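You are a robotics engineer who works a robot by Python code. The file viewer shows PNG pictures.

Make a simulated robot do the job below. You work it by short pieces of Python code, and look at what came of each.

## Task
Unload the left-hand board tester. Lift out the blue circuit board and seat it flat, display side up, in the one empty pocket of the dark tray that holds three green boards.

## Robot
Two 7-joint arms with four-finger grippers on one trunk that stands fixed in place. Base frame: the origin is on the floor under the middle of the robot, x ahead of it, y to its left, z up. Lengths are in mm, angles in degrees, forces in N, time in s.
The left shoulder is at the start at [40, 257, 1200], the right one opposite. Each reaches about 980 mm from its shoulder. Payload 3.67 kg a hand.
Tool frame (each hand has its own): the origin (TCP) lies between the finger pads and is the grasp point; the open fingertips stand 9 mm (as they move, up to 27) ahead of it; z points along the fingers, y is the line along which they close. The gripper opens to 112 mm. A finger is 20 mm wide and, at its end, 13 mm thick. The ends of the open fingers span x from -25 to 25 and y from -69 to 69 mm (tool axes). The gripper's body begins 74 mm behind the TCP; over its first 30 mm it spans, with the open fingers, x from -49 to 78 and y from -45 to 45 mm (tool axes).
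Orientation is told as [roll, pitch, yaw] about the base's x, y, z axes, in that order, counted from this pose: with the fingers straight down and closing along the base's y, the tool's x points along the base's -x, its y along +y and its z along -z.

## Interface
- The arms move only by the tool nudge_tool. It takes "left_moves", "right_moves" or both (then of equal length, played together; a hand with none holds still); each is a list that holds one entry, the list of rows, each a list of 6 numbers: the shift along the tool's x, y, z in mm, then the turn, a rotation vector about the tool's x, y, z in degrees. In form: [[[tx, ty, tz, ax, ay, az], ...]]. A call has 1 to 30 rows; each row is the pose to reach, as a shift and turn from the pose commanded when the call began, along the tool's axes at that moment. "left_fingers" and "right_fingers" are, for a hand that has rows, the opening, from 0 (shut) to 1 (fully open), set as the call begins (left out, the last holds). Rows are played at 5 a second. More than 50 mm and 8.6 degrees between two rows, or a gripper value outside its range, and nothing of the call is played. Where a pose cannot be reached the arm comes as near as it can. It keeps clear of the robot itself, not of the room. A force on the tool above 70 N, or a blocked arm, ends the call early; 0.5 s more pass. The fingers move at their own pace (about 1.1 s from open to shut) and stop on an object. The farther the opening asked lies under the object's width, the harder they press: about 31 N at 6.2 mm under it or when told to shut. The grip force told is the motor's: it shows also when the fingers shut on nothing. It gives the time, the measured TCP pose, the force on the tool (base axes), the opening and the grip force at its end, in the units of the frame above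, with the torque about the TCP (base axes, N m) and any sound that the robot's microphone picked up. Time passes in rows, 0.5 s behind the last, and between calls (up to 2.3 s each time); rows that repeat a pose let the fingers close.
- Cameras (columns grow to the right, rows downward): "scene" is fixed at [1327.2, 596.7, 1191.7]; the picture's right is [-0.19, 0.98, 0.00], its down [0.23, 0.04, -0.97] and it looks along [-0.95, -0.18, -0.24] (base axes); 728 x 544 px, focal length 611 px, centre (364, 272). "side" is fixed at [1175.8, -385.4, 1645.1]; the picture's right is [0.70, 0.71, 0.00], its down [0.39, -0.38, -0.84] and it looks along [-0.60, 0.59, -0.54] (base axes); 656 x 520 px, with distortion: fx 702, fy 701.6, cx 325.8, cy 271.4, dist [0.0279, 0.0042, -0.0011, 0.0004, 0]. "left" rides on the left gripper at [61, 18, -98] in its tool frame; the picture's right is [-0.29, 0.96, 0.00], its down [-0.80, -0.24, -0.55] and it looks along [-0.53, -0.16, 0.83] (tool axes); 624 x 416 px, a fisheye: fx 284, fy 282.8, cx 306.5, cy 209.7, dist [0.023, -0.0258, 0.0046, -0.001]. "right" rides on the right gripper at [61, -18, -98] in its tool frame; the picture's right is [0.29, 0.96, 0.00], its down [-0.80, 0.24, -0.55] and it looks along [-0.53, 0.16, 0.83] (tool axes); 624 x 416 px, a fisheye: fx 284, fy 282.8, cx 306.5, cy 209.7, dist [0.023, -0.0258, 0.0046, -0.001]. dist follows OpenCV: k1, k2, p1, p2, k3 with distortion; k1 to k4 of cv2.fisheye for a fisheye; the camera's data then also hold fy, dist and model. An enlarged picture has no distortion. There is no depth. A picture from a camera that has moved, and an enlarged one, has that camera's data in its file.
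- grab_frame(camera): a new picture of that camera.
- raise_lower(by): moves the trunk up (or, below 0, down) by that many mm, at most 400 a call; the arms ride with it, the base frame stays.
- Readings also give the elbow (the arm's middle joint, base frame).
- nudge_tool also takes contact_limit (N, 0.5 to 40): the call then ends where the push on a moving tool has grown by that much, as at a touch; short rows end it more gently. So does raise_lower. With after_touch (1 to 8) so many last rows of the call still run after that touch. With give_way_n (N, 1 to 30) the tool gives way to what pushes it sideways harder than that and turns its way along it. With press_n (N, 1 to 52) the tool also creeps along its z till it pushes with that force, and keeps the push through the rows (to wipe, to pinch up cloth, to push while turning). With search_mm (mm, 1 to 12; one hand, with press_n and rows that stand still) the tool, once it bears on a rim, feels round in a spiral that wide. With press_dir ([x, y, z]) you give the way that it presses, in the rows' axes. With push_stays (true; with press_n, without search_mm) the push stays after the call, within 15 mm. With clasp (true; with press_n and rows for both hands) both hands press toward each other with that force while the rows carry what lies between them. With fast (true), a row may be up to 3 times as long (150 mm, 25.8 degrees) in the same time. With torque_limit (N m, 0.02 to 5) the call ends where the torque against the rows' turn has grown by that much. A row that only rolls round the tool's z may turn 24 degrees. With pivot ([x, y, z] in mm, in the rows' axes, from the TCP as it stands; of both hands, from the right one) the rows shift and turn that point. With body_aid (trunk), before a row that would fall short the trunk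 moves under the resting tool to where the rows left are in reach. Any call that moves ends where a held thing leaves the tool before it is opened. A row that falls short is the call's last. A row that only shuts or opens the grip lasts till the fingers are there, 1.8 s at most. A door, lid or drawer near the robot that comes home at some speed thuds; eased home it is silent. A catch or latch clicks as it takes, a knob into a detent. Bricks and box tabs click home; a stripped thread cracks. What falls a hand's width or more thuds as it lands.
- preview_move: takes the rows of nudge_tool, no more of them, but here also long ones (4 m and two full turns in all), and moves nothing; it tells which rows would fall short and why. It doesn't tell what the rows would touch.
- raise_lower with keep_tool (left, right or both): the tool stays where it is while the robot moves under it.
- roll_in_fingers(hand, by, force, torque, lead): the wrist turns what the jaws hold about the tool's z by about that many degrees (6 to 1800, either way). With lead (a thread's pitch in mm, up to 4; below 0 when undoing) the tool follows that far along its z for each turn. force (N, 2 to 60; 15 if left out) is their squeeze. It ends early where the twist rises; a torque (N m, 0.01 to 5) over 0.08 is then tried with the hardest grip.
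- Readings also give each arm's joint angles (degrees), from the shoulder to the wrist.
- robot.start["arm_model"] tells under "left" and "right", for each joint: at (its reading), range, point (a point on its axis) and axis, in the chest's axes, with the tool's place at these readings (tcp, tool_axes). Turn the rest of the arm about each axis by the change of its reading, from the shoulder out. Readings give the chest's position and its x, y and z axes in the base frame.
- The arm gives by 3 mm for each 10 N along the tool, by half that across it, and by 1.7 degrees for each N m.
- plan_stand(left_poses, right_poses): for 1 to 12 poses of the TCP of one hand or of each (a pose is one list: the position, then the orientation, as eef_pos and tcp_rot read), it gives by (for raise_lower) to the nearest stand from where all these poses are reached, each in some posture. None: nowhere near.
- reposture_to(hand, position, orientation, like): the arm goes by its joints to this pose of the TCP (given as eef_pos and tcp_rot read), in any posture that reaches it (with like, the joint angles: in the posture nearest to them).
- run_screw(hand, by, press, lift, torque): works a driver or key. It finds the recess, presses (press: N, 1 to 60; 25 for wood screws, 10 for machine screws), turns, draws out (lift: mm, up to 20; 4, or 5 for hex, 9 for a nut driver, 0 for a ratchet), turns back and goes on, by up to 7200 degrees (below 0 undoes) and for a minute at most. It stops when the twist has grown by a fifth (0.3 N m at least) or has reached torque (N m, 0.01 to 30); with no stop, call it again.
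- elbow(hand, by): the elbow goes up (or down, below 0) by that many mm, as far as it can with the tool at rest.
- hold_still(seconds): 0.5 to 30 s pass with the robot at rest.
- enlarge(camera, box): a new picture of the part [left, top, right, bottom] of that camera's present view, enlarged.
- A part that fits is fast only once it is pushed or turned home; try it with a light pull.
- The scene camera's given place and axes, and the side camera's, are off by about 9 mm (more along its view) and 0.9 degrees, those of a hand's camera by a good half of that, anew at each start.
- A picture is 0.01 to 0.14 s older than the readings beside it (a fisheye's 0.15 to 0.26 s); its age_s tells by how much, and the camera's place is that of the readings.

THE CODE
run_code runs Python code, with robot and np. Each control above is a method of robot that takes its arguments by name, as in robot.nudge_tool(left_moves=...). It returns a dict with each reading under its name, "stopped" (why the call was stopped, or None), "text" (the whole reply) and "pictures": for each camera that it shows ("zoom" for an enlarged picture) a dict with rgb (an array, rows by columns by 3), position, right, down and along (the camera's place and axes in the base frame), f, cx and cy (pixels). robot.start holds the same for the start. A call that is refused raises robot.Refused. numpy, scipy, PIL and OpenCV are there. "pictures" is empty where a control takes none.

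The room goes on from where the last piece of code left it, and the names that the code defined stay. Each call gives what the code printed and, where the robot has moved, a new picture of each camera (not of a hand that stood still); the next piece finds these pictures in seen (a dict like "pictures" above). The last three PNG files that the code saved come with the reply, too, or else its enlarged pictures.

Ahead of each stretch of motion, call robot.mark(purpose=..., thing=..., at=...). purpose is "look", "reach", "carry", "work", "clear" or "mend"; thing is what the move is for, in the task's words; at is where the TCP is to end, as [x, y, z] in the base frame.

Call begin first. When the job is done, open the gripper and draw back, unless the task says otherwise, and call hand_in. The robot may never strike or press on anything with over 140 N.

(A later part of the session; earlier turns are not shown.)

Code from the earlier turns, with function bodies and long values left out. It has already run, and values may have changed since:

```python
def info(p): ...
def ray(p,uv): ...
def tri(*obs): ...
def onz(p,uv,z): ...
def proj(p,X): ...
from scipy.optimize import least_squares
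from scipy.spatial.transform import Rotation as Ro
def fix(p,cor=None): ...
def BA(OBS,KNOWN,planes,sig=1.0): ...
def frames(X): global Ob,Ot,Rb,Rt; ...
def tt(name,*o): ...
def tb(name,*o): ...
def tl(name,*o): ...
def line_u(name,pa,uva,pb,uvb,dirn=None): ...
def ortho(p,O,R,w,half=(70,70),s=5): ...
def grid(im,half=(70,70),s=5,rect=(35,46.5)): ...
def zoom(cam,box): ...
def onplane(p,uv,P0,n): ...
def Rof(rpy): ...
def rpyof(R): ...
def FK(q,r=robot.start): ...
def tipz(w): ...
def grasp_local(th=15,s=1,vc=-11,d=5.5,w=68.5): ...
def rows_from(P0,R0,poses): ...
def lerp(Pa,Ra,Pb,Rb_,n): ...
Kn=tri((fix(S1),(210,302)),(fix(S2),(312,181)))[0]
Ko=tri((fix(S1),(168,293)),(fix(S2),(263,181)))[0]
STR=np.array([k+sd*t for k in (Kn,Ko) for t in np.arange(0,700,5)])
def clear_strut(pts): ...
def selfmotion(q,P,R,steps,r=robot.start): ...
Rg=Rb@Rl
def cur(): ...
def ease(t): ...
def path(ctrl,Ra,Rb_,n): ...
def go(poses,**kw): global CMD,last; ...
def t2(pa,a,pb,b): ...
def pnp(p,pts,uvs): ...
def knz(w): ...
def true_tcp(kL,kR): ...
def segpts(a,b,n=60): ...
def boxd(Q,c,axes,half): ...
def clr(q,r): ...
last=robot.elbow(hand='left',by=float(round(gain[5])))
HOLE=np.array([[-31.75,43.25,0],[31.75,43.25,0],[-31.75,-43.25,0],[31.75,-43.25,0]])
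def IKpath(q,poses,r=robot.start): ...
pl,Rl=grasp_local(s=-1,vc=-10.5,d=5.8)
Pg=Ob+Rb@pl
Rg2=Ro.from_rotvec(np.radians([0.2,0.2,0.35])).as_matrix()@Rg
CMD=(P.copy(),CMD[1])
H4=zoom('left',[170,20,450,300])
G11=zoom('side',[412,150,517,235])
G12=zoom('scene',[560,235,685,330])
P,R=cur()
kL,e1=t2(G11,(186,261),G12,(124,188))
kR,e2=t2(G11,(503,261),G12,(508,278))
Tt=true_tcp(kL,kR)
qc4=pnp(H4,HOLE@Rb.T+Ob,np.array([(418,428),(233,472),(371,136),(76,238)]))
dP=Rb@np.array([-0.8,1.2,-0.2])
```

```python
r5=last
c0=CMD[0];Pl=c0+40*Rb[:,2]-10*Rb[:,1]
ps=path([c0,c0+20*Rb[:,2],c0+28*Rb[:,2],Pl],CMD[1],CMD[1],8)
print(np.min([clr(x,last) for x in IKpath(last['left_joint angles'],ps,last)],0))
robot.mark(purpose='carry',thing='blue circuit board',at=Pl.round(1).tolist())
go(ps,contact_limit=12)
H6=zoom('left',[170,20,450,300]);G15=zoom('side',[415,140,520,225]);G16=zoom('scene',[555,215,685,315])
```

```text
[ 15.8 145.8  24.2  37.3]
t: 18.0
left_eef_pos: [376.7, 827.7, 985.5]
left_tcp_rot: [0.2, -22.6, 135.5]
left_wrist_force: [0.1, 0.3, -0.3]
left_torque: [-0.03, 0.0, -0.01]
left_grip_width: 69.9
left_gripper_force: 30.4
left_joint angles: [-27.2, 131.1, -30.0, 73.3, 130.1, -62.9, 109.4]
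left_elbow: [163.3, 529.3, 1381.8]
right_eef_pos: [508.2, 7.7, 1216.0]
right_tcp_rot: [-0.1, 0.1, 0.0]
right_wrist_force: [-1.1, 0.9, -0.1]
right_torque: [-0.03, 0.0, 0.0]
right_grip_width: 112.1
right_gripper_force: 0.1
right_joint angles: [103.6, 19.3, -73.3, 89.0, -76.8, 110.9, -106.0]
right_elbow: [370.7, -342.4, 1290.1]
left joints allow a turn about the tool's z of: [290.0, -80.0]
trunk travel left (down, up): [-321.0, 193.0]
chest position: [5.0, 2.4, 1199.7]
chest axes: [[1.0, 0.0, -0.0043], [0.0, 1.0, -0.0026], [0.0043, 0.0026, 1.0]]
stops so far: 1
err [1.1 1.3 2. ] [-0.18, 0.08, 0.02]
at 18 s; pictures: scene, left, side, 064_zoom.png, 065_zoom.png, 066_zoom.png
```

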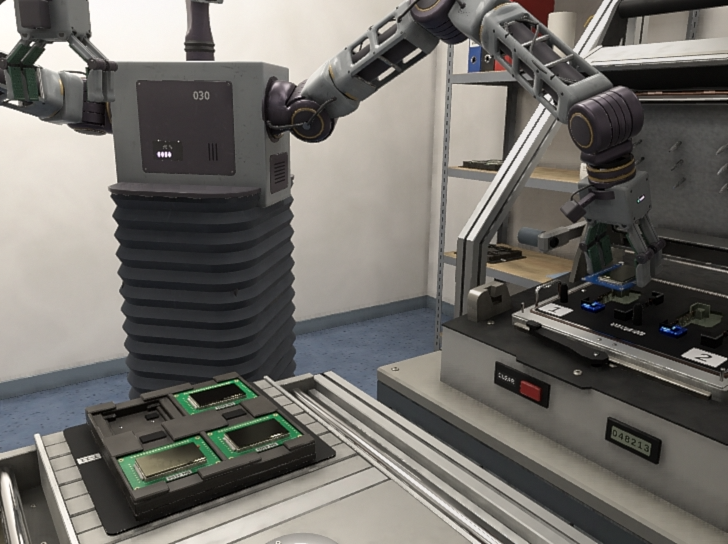

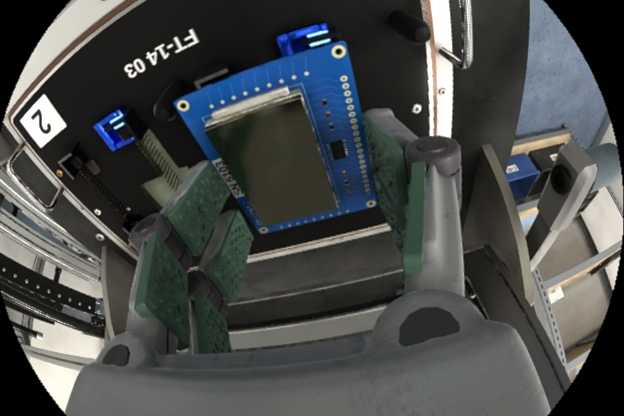

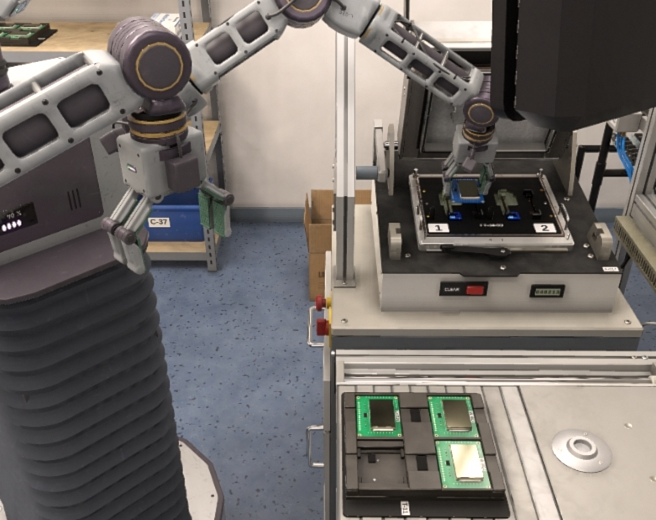

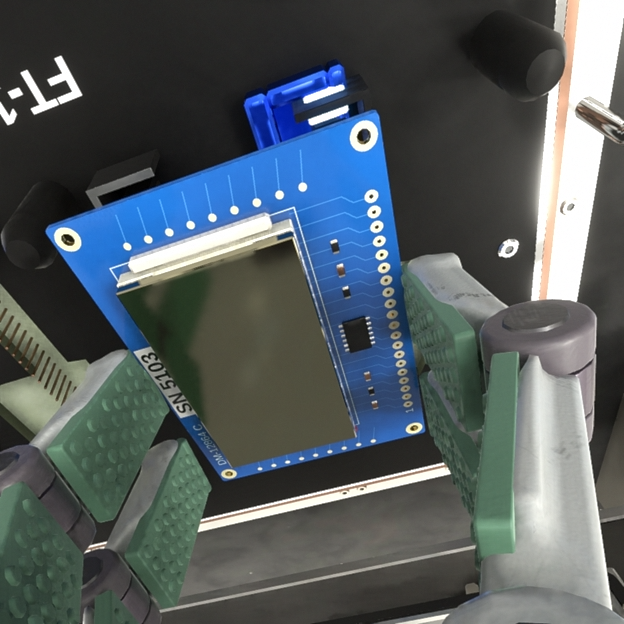

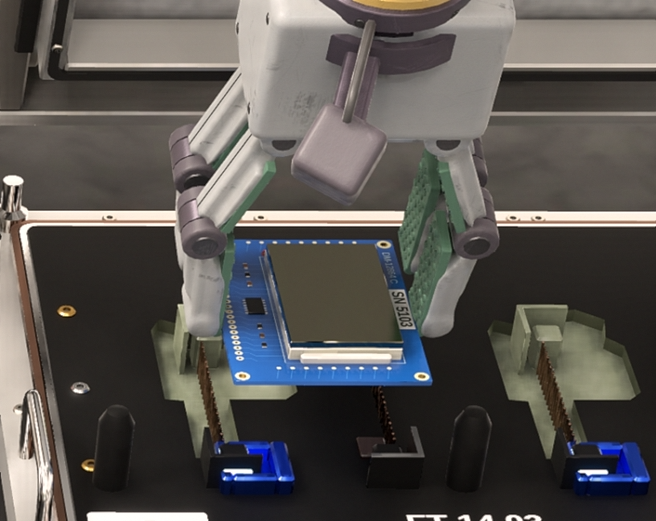

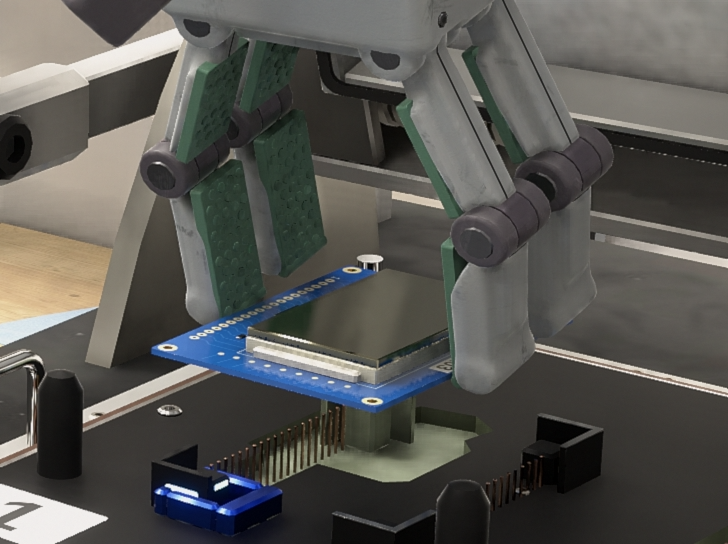

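```python
r6=last;P,R=cur()
def fitboard(obs,O0,R0_):
    def res(c):
        Rr=R0_@Ro.from_rotvec(np.radians(c[3:])).as_matrix();O=O0+c[:3]
        return np.concatenate([proj(fix(p),O+Rr@HOLE[i])[0]-uv for p,i,uv in obs])
    s=least_squares(res,np.zeros(6));print('res',s.fun)
    return O0+s.x[:3],R0_@Ro.from_rotvec(np.radians(s.x[3:])).as_matrix()
Oh,Rh=fitboard([(G15,2,(242,376)),(G15,3,(422,377)),(G15,1,(384,244)),(G16,2,(167,348)),(G16,3,(371,401)),(G16,0,(351,270))],Ob,Rb)
print((Oh-Ob)@Rb,np.round(Ro.from_matrix(Rt.T@Rh).as_rotvec(degrees=True),2).tolist())
kL,_=t2(G15,(202,243),G16,(158,176));kR,_=t2(G15,(477,243),G16,(475,245));Tt=true_tcp(kL,kR)
print('tcp in board',(Tt-Oh)@Rh,'corner',(Tt+R@[25,-35,tipz(69.9)]-Oh)@Rh,'seen tip',(t2(G15,(437,337),G16,(470,395))[0]-Oh)@Rh)
def target(Ocur,Rcur,pos,tilt):
    Rw=Rt@Ro.from_euler('x',tilt,degrees=True).as_matrix();D=Rw@Rcur.T
    return CMD[0]+(Ot+Rt@np.array(pos,float)+Rw@TinB)-(Ocur+Rcur@TinB),D@CMD[1]
TinB=(Tt-Oh)@Rh
Ph,Rhov=target(Oh,Rh,[0,0,26],3.0)
c0=CMD[0]
ps=path([c0,c0-150*Rt[:,1]+[0,0,40],Ph+[0,0,130]+40*Rt[:,1],Ph],CMD[1],Rhov,26)
print(np.linalg.norm(np.diff([c0]+[p for p,_ in ps],axis=0),axis=1).max())
qs=IKpath(last['left_joint angles'],ps,last)
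for (p,_),x in list(zip(ps,qs))[1::2]: print((p-Ob)@Rt,x,clr(x,last)[:2],FK(x,last)[2][3])
print(robot.preview_move(left_moves=[rows_from(*CMD,ps)])['text'])
```

```text
res [ 0.4 -0.2 -0.2 -0.8  0.1 -0.  -0.4  0.2 -0.   0.5  0.1  0. ]
[ 0.5 -8.5 40. ] [7.56, 0.08, 0.05]
tcp in board [-0.6  7.6 24.2] corner [ 34.4 -10.2  -5.1] seen tip [ 42.2 -13.8  -3.6]
53.25278407757818
[  2.6 -17.9  64.2] [-27.5 131.7 -29.5  74.  130.2 -63.  110.2] [ 26.9 172.4] [ 168.1  529.4 1384.3]
[  0.2 -42.5  69.1] [-28.1 133.4 -27.7  75.4 130.8 -63.6 112.1] [ 45.3 187.8] [ 174.6  522.1 1390.2]
[ -8.1 -86.8  74.9] [-29.1 136.5 -24.7  78.2 131.9 -64.3 115.9] [ 80.1 214.7] [ 186.   508.2 1400.5]
[ -25.4 -152.6   79.4] [-30.9 141.  -20.   82.  133.7 -65.  121.7] [132.1 253.6] [ 203.4  486.2 1413.2]
[ -52.5 -237.4   80. ] [-33.9 146.7 -13.3  85.2 136.7 -65.8 128.9] [198.3 302.7] [ 228.6  455.6 1423.1]
[ -87.1 -334.2   75.1] [-38.7 153.3  -5.2  85.8 140.7 -66.9 136.5] [269.4 356.1] [ 261.4  416.6 1424.4]
[-124.4 -432.4   63.6] [-44.9 160.6   2.8  82.5 145.2 -68.4 143.2] [333.1 400.8] [ 297.8  371.9 1412.8]
[-158.9 -520.7   45.6] [-51.9 167.6   9.1  75.7 149.1 -70.5 148.3] [379.1 432.1] [ 331.3  326.8 1387.9]
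[-186.  -590.2   22.7] [-59.  173.6  13.1  66.9 151.7 -72.7 151.6] [412.9 448.9] [ 357.   288.1 1353.7]
[-203.4 -636.9   -2.4] [-65.5 178.   15.   58.3 153.  -74.6 153.3] [438.3 452.6] [ 373.6  260.3 1317.5]
[-211.7 -662.4  -25.8] [-70.7 180.6  15.7  51.7 153.5 -75.6 153.9] [452.7 448.3] [ 382.6  244.2 1287. ]
[-214.  -672.7  -42.8] [-74.  181.7  15.9  47.9 153.6 -75.9 153.9] [458.9 442.4] [ 386.7  237.2 1267.4]
[-214.2 -675.1  -49.3] [-75.1 182.   15.8  46.7 153.6 -75.9 153.9] [460.5 439.8] [ 387.8  235.4 1260.6]
left hand would fall short: row 17, 18, 19, 20, 21, 22, 23, 24, 25, 26 (row 17: joint 1, 2 at its end (1 is at the shoulder); short by 22.0 mm and 0.0 degrees; another posture of the arm reaches the last pose; with body_aid the robot looks for a place from which the rows are in reach)
at 18 s; pictures: scene, side
```

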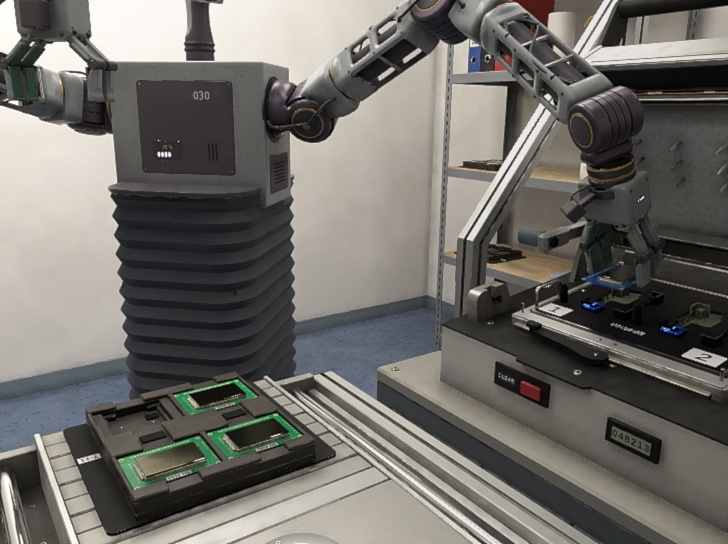

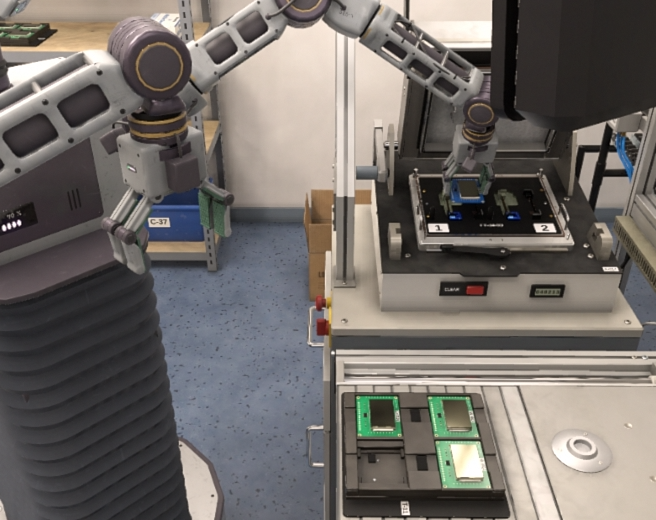

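```python
off=np.array(last['left_eef_pos'])-FK(last['left_joint angles'],last)[0]
def simjoint(qa,qb,show=True):
    out=[]
    for t in np.linspace(0,1,11):
        q=qa+(qb-qa)*t;p,R,pts,_=FK(q,last)
        out.append(np.r_[(p+off-Ob)@Rt,p+off,np.degrees(Ro.from_matrix(R@Rhov.T).magnitude()),clr(q,last)[:3],pts[3],pts[5]])
    return np.array(out)
Pm=Ob+Rt@np.array([-30,-230,110])
psm=path([c0,c0-100*Rt[:,1]+[0,0,40],Pm],CMD[1],Rhov,12)
qa=IKpath(last['left_joint angles'],psm,last)[-1];print(qa)
Pe=Ph+[0,0,70]
for seed in ([65.1,4.8,-45.3,37.1,32.5,-112.4,154.3],[71.9,9.2,-68.7,37.1,57.3,-107.4,159.7],[80.1,10.5,-93.1,37.1,81.2,-100.6,162.3],[90,10,-120,37,108,-92,160]):
    qb=IKpath(seed,[(Pe,Rhov)],last)[-1];print('qb',qb,'place',IKpath(qb,lerp(Pe,Rhov,Ph-[0,0,21],Rhov,4),last)[-1]);print(simjoint(qa,qb))
```

```text
[-32.1 144.6 -13.2  80.3 138.2 -68.8 124.1]
qb [  66.5    9.4  -41.4   50.2   35.2 -120.9  156.8] place [  61.8    8.2  -43.3   44.8   33.6 -111.7  156.1]
[[ -30.  -230.   110.   508.6  648.2 1031.3    0.   183.9  295.5  224.8  217.5  466.2 1422.5  553.1  596.2 1246.1]
 [ -14.1 -135.1  116.   452.4  726.3 1037.3    9.6   86.4  204.2  119.1  154.4  527.3 1396.   494.1  686.9 1255.2]
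 [ -17.3  -63.6   83.1  399.5  774.4 1004.4   17.8    7.3  110.4   37.   103.5  572.9 1343.5  441.4  752.7 1224.5]
 [ -30.5  -30.4   22.2  366.6  788.4  943.5   24.4    0.    28.    12.3   73.9  600.2 1272.6  411.3  787.4 1163.8]
 [ -46.8  -43.   -50.   364.   768.   871.3   28.9    3.8    0.    46.    71.1  607.9 1194.   413.9  787.3 1089.1]
 [ -62.7 -100.4 -115.4  393.5  716.2  805.9   31.    60.6    0.   120.2   95.6  595.5 1119.5  451.2  750.9 1019.3]
 [ -78.1 -194.7 -158.2  449.7  638.9  763.1   30.5  135.1    0.   226.9  143.3  563.6 1060.4  516.7  679.7  972.3]
 [ -95.8 -313.5 -167.6  521.5  542.7  753.7   27.1  211.5    0.   349.1  206.   514.1 1025.1  596.6  577.5  961.2]
 [-120.5 -442.2 -139.1  595.4  434.4  782.2   20.8  283.5   81.7  467.2  272.6  450.  1018.1  672.5  450.1  991.6]
 [-158.1 -566.9  -74.1  657.4  319.9  847.2   11.7  352.9  190.5  577.1  331.3  374.8 1039.   725.5  305.3 1060.5]
 [-214.2 -675.1   20.7  694.7  203.8  942.     0.   423.8  298.5  688.4  371.4  292.9 1082.8  739.2  151.9 1156.8]]
qb [  75.2   15.8  -64.6   50.2   60.3 -113.9  163.9] place [  69.9   13.7  -66.9   44.8   58.1 -105.6  162.4]
[[ -30.  -230.   110.   508.6  648.2 1031.3    0.   183.9  295.5  224.8  217.5  466.2 1422.5  553.1  596.2 1246.1]
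 [ -16.3 -127.6  117.   445.6  730.1 1038.3   12.5   81.6  204.6  107.8  151.8  525.6 1399.7  486.   695.1 1257.2]
 [ -24.9  -53.2   80.7  386.7  776.4 1002.    23.1    0.   110.7   18.3   99.1  570.5 1350.3  425.8  765.  1223.3]
 [ -44.2  -22.7   14.7  351.5  784.1  936.    31.4    0.    28.4    7.    68.9  598.6 1282.1  391.9  799.9 1156.3]
 [ -65.7  -42.3  -61.2  350.2  755.   860.1   36.8    0.     0.    35.4   66.8  608.3 1206.3  395.5  796.8 1075.5]
 [ -85.2 -108.  -126.7  383.1  695.   794.6   39.2   52.6    0.   117.3   93.2  599.2 1135.4  437.6  755.6 1002.5]
 [-102.4 -208.4 -166.3  442.2  612.   755.    38.2  122.7    0.   231.   143.5  572.  1080.7  509.3  679.3  956.6]
 [-119.7 -328.7 -171.2  515.4  515.   750.1   33.7  186.6    0.   356.6  208.8  528.1 1050.7  594.2  573.1  950.2]
 [-141.1 -454.3 -139.   589.5  411.3  782.3   25.7  248.7   72.7  475.9  277.6  470.  1049.6  672.7  444.3  986.7]
 [-170.9 -572.8  -72.9  652.6  306.6  848.4   14.4  310.5  180.7  583.5  337.8  400.8 1076.4  725.7  301.  1060.2]
 [-214.2 -675.1   20.7  694.7  203.8  942.     0.   383.8  290.4  692.2  378.7  324.2 1125.2  739.2  151.9 1156.8]]
qb [  86.3   18.3  -89.7   50.2   83.7 -104.8  167.1] place [ 79.8  15.5 -91.8  44.8  81.6 -97.4 165.4]
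[[ -30.  -230.   110.   508.6  648.2 1031.3    0.   183.9  295.5  224.8  217.5  466.2 1422.5  553.1  596.2 1246.1]
 [ -17.9 -117.8  116.4  437.4  735.8 1037.7   15.3   73.1  200.8   93.4  147.6  525.5 1402.2  475.3  705.6 1257.8]
 [ -32.2  -40.1   73.3  372.2  780.4  994.6   28.2    0.   102.1    0.    92.1  570.4 1353.1  405.7  779.8 1217.1]
 [ -57.9  -14.7   -1.3  336.1  780.1  920.    38.1    0.    17.7    0.    61.8  598.5 1284.4  367.9  813.1 1139.7]
 [ -84.9  -45.6  -82.9  339.   739.1  838.4   44.5    0.     0.    26.9   62.5  608.5 1208.9  374.3  803.6 1049.7]
 [-108.7 -124.1 -148.6  378.   666.9  772.7   47.1   54.6    0.   132.2   93.7  600.1 1140.6  423.8  753.7  972.8]
 [-129.2 -233.8 -183.3  441.4  575.1  738.    45.6  121.8    0.   250.1  149.6  574.  1091.7  503.7  669.   929.7]
 [-148.  -356.3 -181.   515.1  475.4  740.2   40.   173.2    9.7  375.6  219.3  531.7 1070.8  594.1  557.3  931.1]
 [-166.8 -476.5 -143.1  587.1  377.4  778.2   30.3  226.9   90.8  493.7  289.8  475.9 1080.9  673.9  427.9  976.9]
 [-187.8 -584.5  -74.1  649.   286.4  847.2   16.9  290.3  197.7  593.7  348.1  409.4 1119.3  725.7  290.  1057.4]
 [-214.2 -675.1   20.7  694.7  203.8  942.     0.   371.   310.6  694.1  383.8  335.9 1178.2  739.2  151.9 1156.8]]
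qb [  98.9   15.3 -118.2   50.2  109.1  -93.9  165.9] place [  90.9   12.5 -119.9   44.9  107.5  -87.6  164.7]
[[ -30.  -230.   110.   508.6  648.2 1031.3    0.   183.9  295.5  224.8  217.5  466.2 1422.5  553.1  596.2 1246.1]
 [ -20.7 -105.1  111.5  426.5  742.8 1032.7   18.4   59.2  191.3   74.8  141.7  527.7 1402.3  461.1  719.3 1254.1]
 [ -42.9  -25.3   55.2  354.2  783.2  976.5   33.8    0.    83.     0.    83.1  573.4 1349.7  379.8  797.2 1199.5]
 [ -77.5  -10.5  -33.4  319.4  769.1  887.9   45.5    0.     0.     0.    54.2  600.8 1276.4  339.2  824.1 1104.4]
 [-112.7  -60.5 -122.6  330.   708.9  798.7   52.9    1.3    0.    49.4   61.   608.7 1198.3  352.1  801.1 1000.9]
 [-144.  -158.4 -186.6  377.4  617.7  734.7   55.8   73.8    0.   160.2  101.4  597.2 1132.1  412.6  735.   920.3]
 [-171.1 -279.7 -212.6  444.4  513.   708.7   53.7  135.2    0.   290.5  166.4  567.6 1091.4  502.   636.6  883.4]
 [-193.1 -401.9 -200.2  515.7  411.2  721.1   46.7  176.5   38.4  418.2  241.9  522.  1084.2  596.5  518.3  897.3]
 [-207.9 -511.1 -154.8  582.7  323.9  766.5   35.2  229.2  133.2  527.1  312.2  463.4 1111.3  675.1  392.3  956.5]
 [-213.9 -602.1  -81.2  643.1  255.5  840.1   19.4  304.   245.   610.9  363.3  395.3 1166.6  724.4  268.1 1048. ]
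 [-214.2 -675.1   20.7  694.7  203.9  942.     0.   375.1  360.4  693.4  385.4  321.5 1238.7  739.2  151.9 1156.8]]
at 18 s; pictures: none, as the robot has not moved
```

```python
def selfdown(q,P,R,dz,r):
    out=[];q=np.array(q,float);z0=FK(q,r)[2][3,2]
    for k in range(150):
        p,Rr,pts,axs=FK(q,r)
        if z0-pts[3,2]>=dz: break
        J=np.vstack([np.cross(axs,p-pts).T/300,axs.T]);n=np.linalg.svd(J)[2][-1]
        if FK(q+n*.1,r)[2][3,2]>pts[3,2]: n=-n
        q=IKpath(q+n*3,[(P,R)],r)[0];out.append(q)
    return np.array(out)
for Pm in ([400,700,1005],[390,670,1005],[370,680,1005]):
    Pm=np.array(Pm,float)
    psm=path([c0,c0-70*Rt[:,1]+[0,0,22],Pm],CMD[1],Rhov,10)
    qs=IKpath(last['left_joint angles'],psm,last);qa=qs[-1]
    print('Pm',(Pm-Ob)@Rt,qa,FK(qa,last)[2][3],np.min([clr(x,last) for x in qs],0))
    for dz in (120,160,190):
        sd_=selfdown(qa,Pm,Rhov,dz,last);qb=sd_[-1]
        ps2=path([Pm,Pm-130*Rt[:,1],Ph+[0,0,120]+40*Rt[:,1],Ph],Rhov,Rhov,24)
        q2=IKpath(qb,ps2,last)
        print('   ',dz,qb,FK(qb,last)[2][3],np.min([clr(x,last) for x in sd_[::3]]+[clr(x,last) for x in q2[:10]],0)[:2],'end',q2[-1],'min j6',q2[:,5].min().round(),'max j7',q2[:,6].max().round(),'step',np.abs(np.diff(q2,axis=0)).max().round())
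```

```text
Pm [ -69.7 -116.4   83.7] [-18.3 140.9 -29.4  93.5 132.6 -60.2 121. ] [ 149.9  490.4 1441.1] [ 23.8 169.6  30.7  43.4]
    120 [  4.8 111.3 -21.   93.4  97.5 -86.1 133.5] [  61.   588.  1319.6] [43.9 75.8] end [-80.5 172.   40.8  46.7 126.9 -82.3 161.7] min j6 -89.0 max j7 164.0 step 7.0
    160 [ 15.8 103.5 -24.5  93.4  89.4 -93.6 133.9] [  50.3  601.3 1274.6] [37.7  0. ] end [  63.8    9.8  -46.4   46.7   37.9 -113.2  157.6] min j6 -130.0 max j7 159.0 step 11.0
    190 [ 26.7  99.3 -31.4  93.4  85.  -97.7 133.7] [  47.   605.9 1248.9] [37.7  0. ] end [  65.2   11.   -50.7   46.7   42.6 -112.1  159. ] min j6 -128.0 max j7 161.0 step 6.0
Pm [ -98.  -130.5   83.7] [-15.9 143.7 -30.1  99.7 132.5 -58.4 124.2] [ 142.6  477.7 1455.8] [ 23.9 169.6  30.7  43.4]
    120 [  8.1 113.8 -24.5  99.7  98.9 -85.  137.4] [  51.5  583.5 1332.6] [62.  80.5] end [-80.5 171.9  41.1  46.7 126.6 -82.4 161.8] min j6 -90.0 max j7 164.0 step 8.0
    160 [ 17.4 107.2 -27.8  99.7  92.5 -91.5 138.1] [  41.3  596.7 1294.1] [53.9  0. ] end [  64.4   10.4  -48.4   46.7   40.2 -112.7  158.3] min j6 -130.0 max j7 160.0 step 12.0
    190 [ 28.1 102.6 -34.3  99.6  87.9 -96.2 138.1] [  36.5  603.4 1264.7] [53.5  0. ] end [  65.6   11.3  -51.9   46.7   43.9 -111.8  159.3] min j6 -128.0 max j7 162.0 step 7.0
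Pm [-105.  -109.2   83.7] [-13.3 143.6 -33.4 101.3 131.8 -57.4 122.8] [ 129.8  479.1 1459.4] [ 23.8 169.6  30.7  43.4]
    120 [ 14.1 115.4 -31.4 101.3  99.  -83.7 135.9] [  34.5  581.2 1338.3] [56.2 67.2] end [-81.  171.4  42.5  46.7 125.2 -82.8 162.1] min j6 -93.0 max j7 165.0 step 12.0
    160 [ 26.2 108.6 -36.9 101.3  92.1 -90.8 136.6] [  22.4  595.6 1296.1] [49.8  0. ] end [  65.1   10.9  -50.4   46.7   42.2 -112.2  158.9] min j6 -129.0 max j7 161.0 step 10.0
    190 [ 37.3 104.9 -44.  101.3  88.  -95.2 136.6] [  17.6  601.8 1269. ] [49.4  0. ] end [  67.2   12.4  -56.3   46.7   48.5 -110.6  160.6] min j6 -126.0 max j7 164.0 step 7.0
at 18 s; pictures: none, as the robot has not moved
```

```python
STR=np.vstack([STR]+[k-[0,0,t] for k in (Kn,Ko) for t in np.arange(5,200,5)])
def clr2(q,r):
    c=clr(q,r);pts=FK(q,r)[2];return np.array([min(c[0],c[2],c[3]),min(c[1],np.linalg.norm(STR-pts[3],axis=1).min()-62)])
def P2path(Pm,Rm,n=26): return path([Pm,Pm-130*Rt[:,1],Ph+[0,0,90]+60*Rt[:,1],Ph],Rm,Rhov,n)
Rm=CMD[1]
for Pm in ([390,670,1005],[370,680,1005],[360,650,1005],[380,620,1005],[340,660,1015]):
    Pm=np.array(Pm,float)
    psm=path([c0,c0-70*Rt[:,1]+[0,0,22],Pm],CMD[1],Rm,10)
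    qs=IKpath(last['left_joint angles'],psm,last);qa=qs[-1]
    print('Pm',(Pm-Ob)@Rt,qa,FK(qa,last)[2][3],np.min([clr2(x,last) for x in qs],0),robot.preview_move(left_moves=[rows_from(*CMD,psm)])['text'][:40])
    sd_=selfdown(qa,Pm,Rm,300,last)
    for j1 in (45,60,75,90):
        k=np.argmin(np.abs(sd_[:,0]-j1));qb=sd_[k]
        q2=IKpath(qb,P2path(Pm,Rm),last)
        print('   ',qb,FK(qb,last)[2][3],np.min([clr2(x,last) for x in sd_[:k+1:3]],0),np.min([clr2(x,last) for x in q2[:16]],0),'end',q2[-1],'j6',q2[:,5].min().round(),'j7',q2[:,6].max().round(),'step',np.abs(np.diff(q2,axis=0)).max().round())
```

```text
Pm [ -98.  -130.5   83.7] [-19.3 145.9 -28.7  99.4 131.3 -59.5 126.5] [ 160.8  466.5 1457.3] [ 24.3 170.1] every row is in reach
    [  44.4   96.3  -46.    99.4   79.4 -105.1  138.7] [  45.9  608.3 1227. ] [57.1 16.3] [60.8  0. ] end [  68.2   13.1  -59.2   46.7   51.5 -109.8  161.3] j6 -124.0 j7 165.0 step 6.0
    [  59.8   95.1  -60.    99.4   77.6 -106.8  138.4] [  45.7  608.9 1216.1] [57.1 11.2] [62.   0.6] end [  71.9   14.8  -68.7   46.7   60.9 -106.9  163.4] j6 -119.0 j7 167.0 step 6.0
    [  75.1   94.6  -74.2   99.4   76.3 -108.   138.1] [  45.8  609.2 1208.1] [57.1  6.1] [63.   1.7] end [  76.3   16.1  -79.4   46.7   71.2 -103.3  165. ] j6 -114.0 j7 169.0 step 6.0
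    [  90.4   94.4  -88.6   99.4   75.2 -109.   137.8] [  45.9  609.3 1201.2] [57.1  3.5] [63.9  3.1] end [ 81.2  16.5 -90.9  46.7  81.7 -99.3 166. ] j6 -110.0 j7 171.0 step 5.0
Pm [-105.  -109.2   83.7] [-16.8 145.7 -31.9 101.2 130.5 -58.3 125.3] [ 148.4  468.4 1461.3] [ 24.2 170. ] every row is in reach
    [  45.9  100.4  -49.7  101.2   81.3 -102.3  137.7] [  26.9  606.5 1242.8] [53.7 25.1] [56.2  0. ] end [  68.8   13.4  -60.6   46.7   52.9 -109.4  161.7] j6 -123.0 j7 165.0 step 6.0
    [  59.3   98.9  -61.   101.2   78.9 -104.7  137.3] [  26.   608.  1227.2] [53.7 16.4] [57.5  1.7] end [  72.    14.9  -68.9   46.7   61.2 -106.8  163.4] j6 -119.0 j7 168.0 step 6.0
    [  74.9   97.9  -74.7  101.1   76.7 -106.8  136.8] [  25.8  608.8 1213.2] [53.7 10.4] [59.   2.4] end [  76.5   16.1  -79.8   46.7   71.5 -103.2  165.1] j6 -114.0 j7 170.0 step 6.0
    [  90.4   97.6  -88.6  101.1   74.8 -108.7  136.3] [  26.  609. 1201.] [53.7  3.4] [60.4  3.5] end [ 81.3  16.5 -91.3  46.7  82.  -99.1 166. ] j6 -110.0 j7 171.0 step 6.0
Pm [-133.4 -123.3   83.7] [-14.9 148.5 -31.9 106.9 130.5 -56.9 128.5] [ 142.1  454.6 1474.3] [ 24.3 170.1] every row is in reach
    [  45.3  102.6  -49.7  106.9   83.6 -101.9  142.1] [  18.   604.8 1252.2] [71.3 33.2] [72.8  1.6] end [  68.8   13.4  -60.8   46.7   53.2 -109.3  161.7] j6 -124.0 j7 166.0 step 6.0
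    [  61.   100.5  -62.8  106.9   80.5 -105.2  141.6] [  16.6  607.2 1230.6] [71.3 23.7] [74.2  3.8] end [  72.6   15.1  -70.5   46.7   62.7 -106.3  163.7] j6 -119.0 j7 169.0 step 6.0
    [  74.4   99.5  -74.4  106.9   78.5 -107.4  141.2] [  16.3  608.1 1216.2] [71.3 17.1] [75.5  4. ] end [  76.5   16.1  -79.8   46.7   71.4 -103.2  165.1] j6 -114.0 j7 171.0 step 6.0
    [  89.9   99.2  -88.1  106.9   76.3 -109.7  140.6] [  16.5  608.5 1201.5] [71.3 11.8] [77.   5.2] end [ 81.3  16.5 -91.2  46.7  81.9 -99.2 166. ] j6 -111.0 j7 172.0 step 6.0
Pm [-140.6 -158.6   83.7] [-17.  150.  -27.6 107.6 131.8 -57.8 131.7] [ 154.8  445.  1476.1] [ 24.3 170.1] every row is in reach
    [  45.1   97.7  -46.9  107.6   82.2 -105.9  146.1] [  39.4  607.8 1232.7] [82.2 25. ] [84.4  0.6] end [  68.8   13.4  -60.6   46.7   53.  -109.4  161.7] j6 -125.0 j7 166.0 step 6.0
    [  60.5   96.3  -60.8  107.6   80.4 -108.   145.8] [  39.2  608.8 1219.3] [82.2 19.1] [85.5  1.6] end [  72.4   15.   -69.9   46.7   62.1 -106.5  163.6] j6 -119.0 j7 169.0 step 5.0
    [  75.9   95.6  -74.9  107.6   79.  -109.5  145.5] [  39.2  609.2 1209.4] [82.2 13.6] [86.5  3. ] end [  76.8   16.1  -80.6   46.7   72.2 -102.9  165.2] j6 -114.0 j7 171.0 step 5.0
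    [  89.    95.4  -87.2  107.6   77.9 -110.6  145.2] [  39.4  609.3 1202. ] [82.2 10.6] [87.4  4.2] end [ 80.9  16.5 -90.3  46.7  81.1 -99.5 166. ] j6 -111.0 j7 172.0 step 5.0
Pm [-140.4 -102.    93.7] [-11.5 149.1 -35.3 108.5 130.  -56.7 126.5] [ 125.   453.  1481.2] [ 24.2 170. ] every row is in reach
    [  45.2  107.1  -50.6  108.5   85.7 -100.   140.3] [  -1.5  599.6 1271. ] [67.8 45. ] [68.5  0.9] end [  68.7   13.4  -60.4   46.7   52.7 -109.4  161.6] j6 -125.0 j7 167.0 step 7.0
    [  61.   104.3  -62.8  108.5   81.7 -104.5  139.8] [  -3.8  604.  1241.9] [67.8 31.7] [69.8  2.7] end [  72.5   15.1  -70.3   46.7   62.5 -106.4  163.7] j6 -119.0 j7 169.0 step 6.0
    [  74.6  103.   -73.8  108.5   79.  -107.5  139.2] [  -4.2  605.8 1222.1] [67.8 22.6] [71.2  3.7] end [  76.4   16.1  -79.6   46.7   71.3 -103.2  165.1] j6 -115.0 j7 171.0 step 6.0
    [  90.3  102.4  -87.   108.4   76.1 -110.5  138.5] [  -3.6  606.5 1201.8] [67.8 15.3] [73.   5.2] end [ 81.3  16.5 -91.1  46.7  81.9 -99.2 166. ] j6 -112.0 j7 172.0 step 6.0
at 18 s; pictures: scene, side
```

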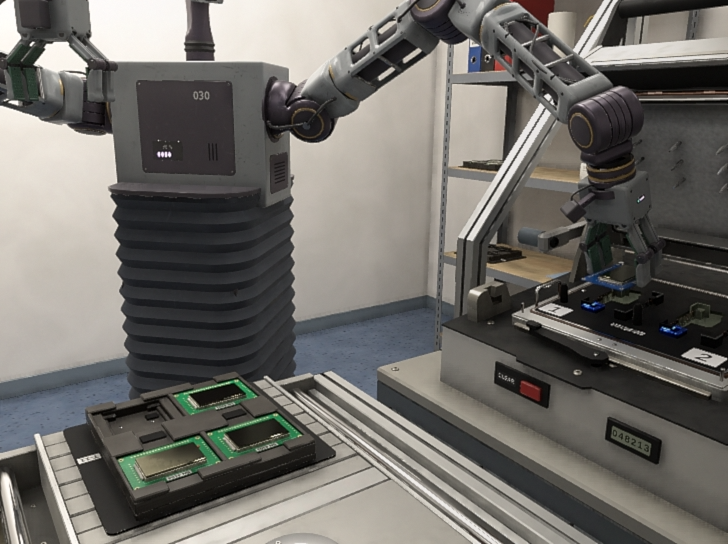

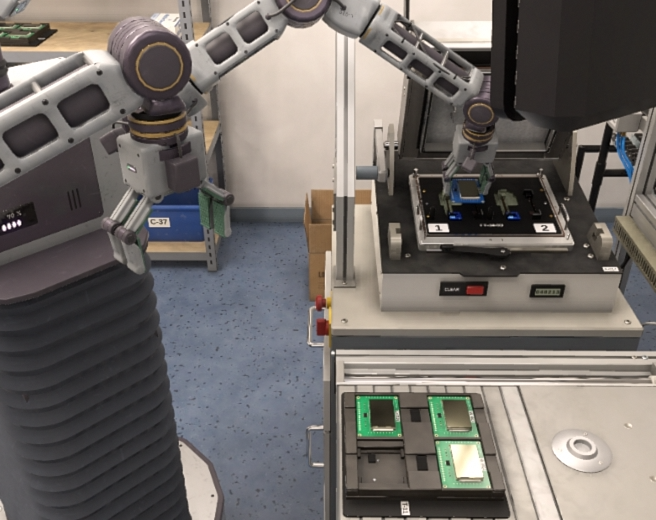

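```python
def shifted(r,dz):
    r=dict(r);r['chest position']=np.array(r['chest position'])+[0,0,dz];r['left_eef_pos']=np.array(r['left_eef_pos'])+[0,0,dz];return r
for dz in (0,60,90):
  rr=shifted(last,dz)
  for Pm in ([390,670,995],[375,600,995],[340,520,1000]):
    Pm=np.array(Pm,float)
    psm=path([c0,c0-70*Rt[:,1]+[0,0,12],Pm],CMD[1],Rm,10)
    qs=IKpath(last['left_joint angles'],psm,last);qa=qs[-1];Pm2=Pm+[0,0,dz]
    print('trunk',dz,'Pm',Pm,qa,FK(qa,rr)[2][3])
    sd_=selfdown(qa,Pm2,Rm,330,rr)
    for j1 in (35,60,75):
        k=np.argmin(np.abs(sd_[:,0]-j1));qb=sd_[k]
        q2=IKpath(qb,P2path(Pm2,Rm)+[(Ph-[0,0,21],Rhov)],rr)
        print('   ',qb,FK(qb,rr)[2][3],np.min([clr2(x,rr) for x in sd_[:k+1:3]],0),np.min([clr2(x,rr) for x in q2[:16]],0),'end',q2[-1],'j6',q2[:,5].min().round(),'j7',q2[:,6].max().round())
E1=zoom('side',[240,0,420,110])
```

```text
trunk 0 Pm [390. 670. 995.] [-20.4 145.4 -28.5  99.4 131.  -58.6 127.1] [ 165.1  468.7 1453.5]
    [  34.7   97.4  -39.    99.4   80.7 -102.4  139.3] [  47.   607.5 1235.3] [58.4 19.2] [61.3  0. ] end [  65.6   11.4  -55.2   44.8   46.4 -108.9  159.7] j6 -126.0 j7 163.0
    [  59.1   95.1  -60.6   99.4   77.6 -105.5  138.7] [  45.9  608.9 1215.7] [58.4 10.4] [63.3  0. ] end [  70.8   14.1  -69.3   44.8   60.5 -104.8  162.8] j6 -119.0 j7 167.0
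    [  74.4   94.6  -74.9   99.4   76.3 -106.7  138.4] [  45.7  609.2 1207.7] [58.4  5.4] [64.3  1.1] end [  75.1   15.2  -80.    44.8   70.7 -101.4  164.4] j6 -113.0 j7 169.0
trunk 0 Pm [375. 600. 995.] [-17.2 151.2 -26.8 110.9 131.6 -56.  134.5] [ 157.6  438.5 1479.3]
    [  35.2   99.5  -39.6  110.8   84.5 -103.2  149.6] [  39.1  606.4 1245.7] [92.5 31.6] [93.8  0. ] end [  66.2   11.8  -57.    44.8   48.2 -108.4  160.2] j6 -127.0 j7 165.0
    [  59.5   96.7  -61.1  110.8   81.2 -107.1  149.1] [  37.6  608.7 1220.2] [92.5 21.7] [95.6  1.3] end [  71.3   14.3  -70.6   44.8   61.8 -104.4  163.1] j6 -119.0 j7 170.0
    [  74.8   96.   -75.3  110.8   79.8 -108.7  148.8] [  37.4  609.2 1209.7] [92.5 16. ] [94.6  2.9] end [  75.5   15.3  -81.2   44.8   71.8 -101.   164.6] j6 -114.0 j7 171.0
trunk 0 Pm [ 340.  520. 1000.] [-12.  158.1 -24.1 124.6 133.  -53.4 142.4] [ 136.5  399.8 1508.4]
    [  34.5  103.1  -38.2  124.6   90.1 -103.   161.6] [  27.6  603.3 1264.2] [132.1  53.4] [119.    0.9] end [  66.7   12.1  -58.3   44.8   49.6 -108.   160.5] j6 -129.0 j7 172.0
    [  60.7   98.8  -61.4  124.6   86.2 -108.8  161.4] [  25.8  608.  1226.4] [132.   36.9] [103.2  10.3] end [  72.    14.5  -72.4   44.8   63.5 -103.9  163.4] j6 -120.0 j7 175.0
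    [  75.9   97.9  -75.5  124.6   84.7 -110.9  161.2] [  25.7  608.8 1212.4] [132.   31.4] [94.5 12.3] end [  76.1   15.4  -82.6   44.8   73.1 -100.5  164.7] j6 -115.0 j7 177.0
trunk 60 Pm [390. 670. 995.] [-20.4 145.4 -28.5  99.4 131.  -58.6 127.1] [ 165.1  468.7 1513.5]
    [  34.7   97.4  -39.    99.4   80.7 -102.4  139.3] [  47.   607.5 1295.3] [54.8 48.3] [55. 24.] end [  63.6    8.3  -56.4   37.1   44.8 -101.9  157.6] j6 -123.0 j7 162.0
    [  59.1   95.1  -60.6   99.4   77.6 -105.5  138.7] [  45.9  608.9 1275.7] [51.8 38.7] [51.9 29.2] end [ 68.   10.5 -70.8  37.1  59.  -98.5 160.3] j6 -116.0 j7 167.0
    [  74.4   94.6  -74.9   99.4   76.3 -106.7  138.4] [  45.7  609.2 1267.7] [50.9 33.2] [51.4 29.5] end [ 71.6  11.3 -81.6  37.1  69.5 -95.6 161.7] j6 -111.0 j7 169.0
trunk 60 Pm [375. 600. 995.] [-17.2 151.2 -26.8 110.9 131.6 -56.  134.5] [ 157.6  438.5 1539.3]
    [  35.2   99.5  -39.6  110.8   84.5 -103.2  149.6] [  39.1  606.4 1305.7] [90.8 56.2] [89.5 30.6] end [  64.1    8.6  -58.1   37.1   46.5 -101.5  158. ] j6 -124.0 j7 165.0
    [  59.5   96.7  -61.1  110.8   81.2 -107.1  149.1] [  37.6  608.7 1280.2] [87.5 44.9] [87.3 34.1] end [ 68.4  10.6 -72.   37.1  60.3 -98.2 160.5] j6 -116.0 j7 169.0
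    [  74.8   96.   -75.3  110.8   79.8 -108.7  148.8] [  37.4  609.2 1269.7] [86.6 38.7] [86.7 32.8] end [ 71.9  11.4 -82.6  37.1  70.5 -95.3 161.8] j6 -112.0 j7 171.0
trunk 60 Pm [ 340.  520. 1000.] [-12.  158.1 -24.1 124.6 133.  -53.4 142.4] [ 136.5  399.8 1568.4]
    [  34.5  103.1  -38.2  124.6   90.1 -103.   161.6] [  27.6  603.3 1324.2] [137.6  78.7] [108.9  28.4] end [  64.4    8.8  -59.3   37.1   47.7 -101.3  158.2] j6 -127.0 j7 171.0
    [  60.7   98.8  -61.4  124.6   86.2 -108.8  161.4] [  25.8  608.  1286.4] [128.8  53.5] [94.4 42.9] end [ 69.   10.8 -73.7  37.1  61.9 -97.7 160.8] j6 -118.0 j7 175.0
    [  75.9   97.9  -75.5  124.6   84.7 -110.9  161.2] [  25.7  608.8 1272.4] [127.4  46.2] [91.5 39.6] end [ 72.4  11.4 -84.   37.1  71.8 -94.9 162. ] j6 -113.0 j7 176.0
trunk 90 Pm [390. 670. 995.] [-20.4 145.4 -28.5  99.4 131.  -58.6 127.1] [ 165.1  468.7 1543.5]
    [  34.7   97.4  -39.    99.4   80.7 -102.4  139.3] [  47.   607.5 1325.3] [70.4 62.8] [67.3 42.4] end [ 63.3   5.7 -57.   30.9  44.  -97.6 155.9] j6 -122.0 j7 162.0
    [  59.1   95.1  -60.6   99.4   77.6 -105.5  138.7] [  45.9  608.9 1305.7] [64.  52.9] [63.2 46.3] end [ 67.    7.5 -71.4  30.9  58.4 -94.8 158.2] j6 -114.0 j7 167.0
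    [  74.4   94.6  -74.9   99.4   76.3 -106.7  138.4] [  45.7  609.2 1297.7] [60.5 47.2] [60.8 44.9] end [ 70.    8.2 -82.2  30.9  69.  -92.4 159.4] j6 -110.0 j7 169.0
trunk 90 Pm [375. 600. 995.] [-17.2 151.2 -26.8 110.9 131.6 -56.  134.5] [ 157.6  438.5 1569.3]
    [  35.2   99.5  -39.6  110.8   84.5 -103.2  149.6] [  39.1  606.4 1335.7] [102.4  70.8] [90.8 46.6] end [ 63.7   5.9 -58.6  30.9  45.7 -97.4 156.2] j6 -123.0 j7 165.0
    [  59.5   96.7  -61.1  110.8   81.2 -107.1  149.1] [  37.6  608.7 1310.2] [95.6 57.5] [90.2 51.3] end [ 67.3   7.6 -72.7  30.9  59.6 -94.5 158.4] j6 -115.0 j7 169.0
    [  74.8   96.   -75.3  110.8   79.8 -108.7  148.8] [  37.4  609.2 1299.7] [92.1 50.3] [86.  48.4] end [ 70.3   8.2 -83.2  30.9  69.9 -92.2 159.5] j6 -111.0 j7 171.0
trunk 90 Pm [ 340.  520. 1000.] [-12.  158.1 -24.1 124.6 133.  -53.4 142.4] [ 136.5  399.8 1598.4]
    [  34.5  103.1  -38.2  124.6   90.1 -103.   161.6] [  27.6  603.3 1354.2] [149.4  94.6] [106.1  44.3] end [ 63.9   6.1 -59.7  30.9  46.8 -97.2 156.4] j6 -126.0 j7 171.0
    [  60.7   98.8  -61.4  124.6   86.2 -108.8  161.4] [  25.8  608.  1316.4] [135.5  66.6] [93.5 59.8] end [ 67.8   7.7 -74.3  30.9  61.2 -94.2 158.6] j6 -117.0 j7 175.0
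    [  75.9   97.9  -75.5  124.6   84.7 -110.9  161.2] [  25.7  608.8 1302.4] [131.4  57. ] [90.4 55.2] end [ 70.7   8.3 -84.6  30.9  71.3 -91.8 159.6] j6 -113.0 j7 176.0
at 18 s; pictures: 076_zoom.png
```

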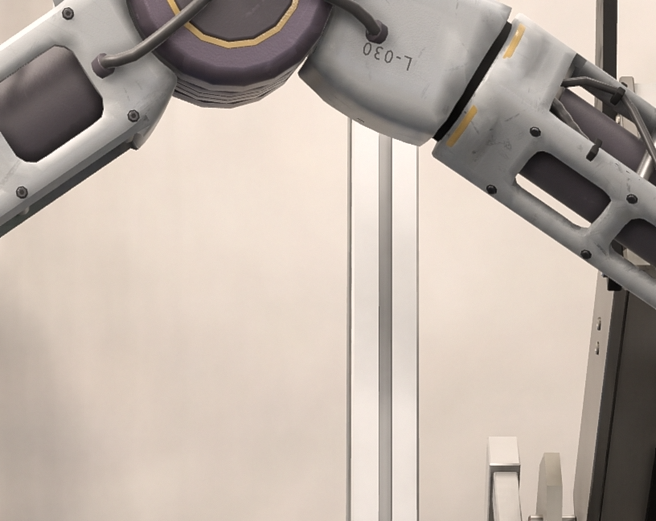

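```python
Pm=np.array([383.,670,998])
psm=path([c0,c0-70*Rt[:,1]+[0,0,16],Pm],CMD[1],Rm,10)
print(np.min([clr2(x,last) for x in IKpath(last['left_joint angles'],psm,last)],0))
robot.mark(purpose='carry',thing='blue circuit board',at=(Pm+[0,0,90]).round(1).tolist())
go(psm)
if not last['stopped']:
    print([clr2(np.array(last['left_joint angles']),shifted(last,d)) for d in (0,45,90)])
    last=robot.raise_lower(by=90);print(last['text']);CMD=(CMD[0]+[0,0,90],CMD[1])
    P,R=cur();sd_=selfdown(last['left_joint angles'],P,R,330,last);z0=FK(last['left_joint angles'],last)[2][3,2]
    for x in sd_[:70:4]: print(round(FK(x,last)[2][3,2]-z0),x,clr2(x,last))
```

```text
[ 24.3 169.9]
t: 20.5
left_eef_pos: [384.9, 670.3, 998.9]
left_tcp_rot: [0.2, -22.6, 135.5]
left_wrist_force: [-0.3, -0.8, -0.4]
left_torque: [0.03, -0.02, 0.0]
left_grip_width: 69.9
left_gripper_force: 30.2
left_joint angles: [-10.6, 132.6, -24.3, 100.0, 114.9, -69.4, 134.5]
left_elbow: [109.5, 523.1, 1418.6]
right_eef_pos: [508.1, 8.0, 1215.7]
right_tcp_rot: [-0.1, 0.1, 0.0]
right_wrist_force: [0.5, 0.1, 0.2]
right_torque: [-0.01, -0.01, 0.03]
right_grip_width: 112.1
right_gripper_force: 0.1
right_joint angles: [103.6, 19.2, -73.3, 88.8, -76.8, 110.9, -106.0]
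right_elbow: [370.7, -342.4, 1290.1]
left joints allow a turn about the tool's z of: [310.0, -40.0]
trunk travel left (down, up): [-321.0, 193.0]
chest position: [4.8, 2.1, 1199.5]
chest axes: [[1.0, 0.0, -0.0041], [0.0, 1.0, -0.0024], [0.0041, 0.0024, 1.0]]
stops so far: 1
err [1.9 0.3 0.9] [-0.18, 0.08, 0.02]
[array([105.8, 199.1]), array([114.7, 227.5]), array([104.7, 255.9])]
t: 22.1
left_eef_pos: [386.0, 670.9, 1086.7]
left_tcp_rot: [0.2, -22.6, 135.5]
left_wrist_force: [0.1, 0.7, 0.2]
left_torque: [0.0, 0.01, -0.01]
left_grip_width: 69.9
left_gripper_force: 29.8
left_joint angles: [-10.7, 132.4, -24.4, 100.0, 114.7, -69.3, 134.6]
left_elbow: [112.4, 524.3, 1509.4]
right_eef_pos: [508.0, 7.9, 1304.1]
right_tcp_rot: [-0.1, 0.2, 0.0]
right_wrist_force: [0.3, -0.1, -0.5]
right_torque: [-0.01, 0.0, 0.0]
right_grip_width: 112.1
right_gripper_force: 0.0
right_joint angles: [103.6, 19.3, -73.5, 89.1, -76.8, 110.7, -105.9]
right_elbow: [373.6, -342.8, 1380.4]
trunk travel left (down, up): [-411.0, 103.0]
chest position: [5.1, 3.6, 1289.5]
chest axes: [[1.0, 0.0, -0.0044], [0.0, 1.0, -0.0022], [0.0044, 0.0022, 1.0]]
stops so far: 1
-6 [ -9.8 130.7 -23.8  99.8 113.2 -71.  135.1] [103.6 245.7]
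-33 [ -5.4 124.4 -22.2  99.8 106.6 -76.8 137.2] [103.6 209.4]
-64 [ -0.4 117.9 -21.4  99.8 100.4 -82.8 138.7] [103.6 169.6]
-97 [  5.5 111.7 -21.9  99.7  94.6 -88.7 139.5] [ 92.7 132.6]
-128 [ 12.7 106.2 -24.3  99.7  89.4 -94.  139.7] [ 82.  102.6]
-153 [ 21.1 102.1 -29.1  99.7  85.5 -98.1 139.5] [74.8 82.1]
-171 [  30.    99.5  -35.6   99.7   82.7 -100.8  139.2] [70.8 69.7]
-183 [  38.9   97.8  -42.9   99.7   80.8 -102.7  138.9] [68.5 62. ]
-191 [  47.8   96.8  -50.6   99.7   79.4 -104.1  138.7] [66.  56.7]
-198 [  56.7   96.   -58.5   99.7   78.3 -105.1  138.4] [63.5 52.8]
-204 [  65.5   95.6  -66.5   99.7   77.4 -106.   138.3] [61.4 49.7]
-209 [  74.3   95.3  -74.6   99.7   76.6 -106.8  138.1] [59.8 47.1]
-214 [  83.1   95.1  -82.8   99.7   75.9 -107.5  137.9] [58.3 44.8]
-218 [  91.8   95.1  -90.9   99.7   75.1 -108.1  137.7] [57.  42.6]
-223 [ 100.6   95.1  -99.1   99.7   74.4 -108.8  137.5] [55.8 40.4]
-227 [ 109.3   95.3 -107.2   99.7   73.6 -109.5  137.3] [54.6 38.3]
-233 [ 118.1   95.7 -115.3   99.7   72.8 -110.3  137.1] [53.4 36. ]
-239 [ 126.9   96.2 -123.3   99.7   71.8 -111.2  136.7] [52.3 33.5]
at 22 s; pictures: scene, right, left, side
```

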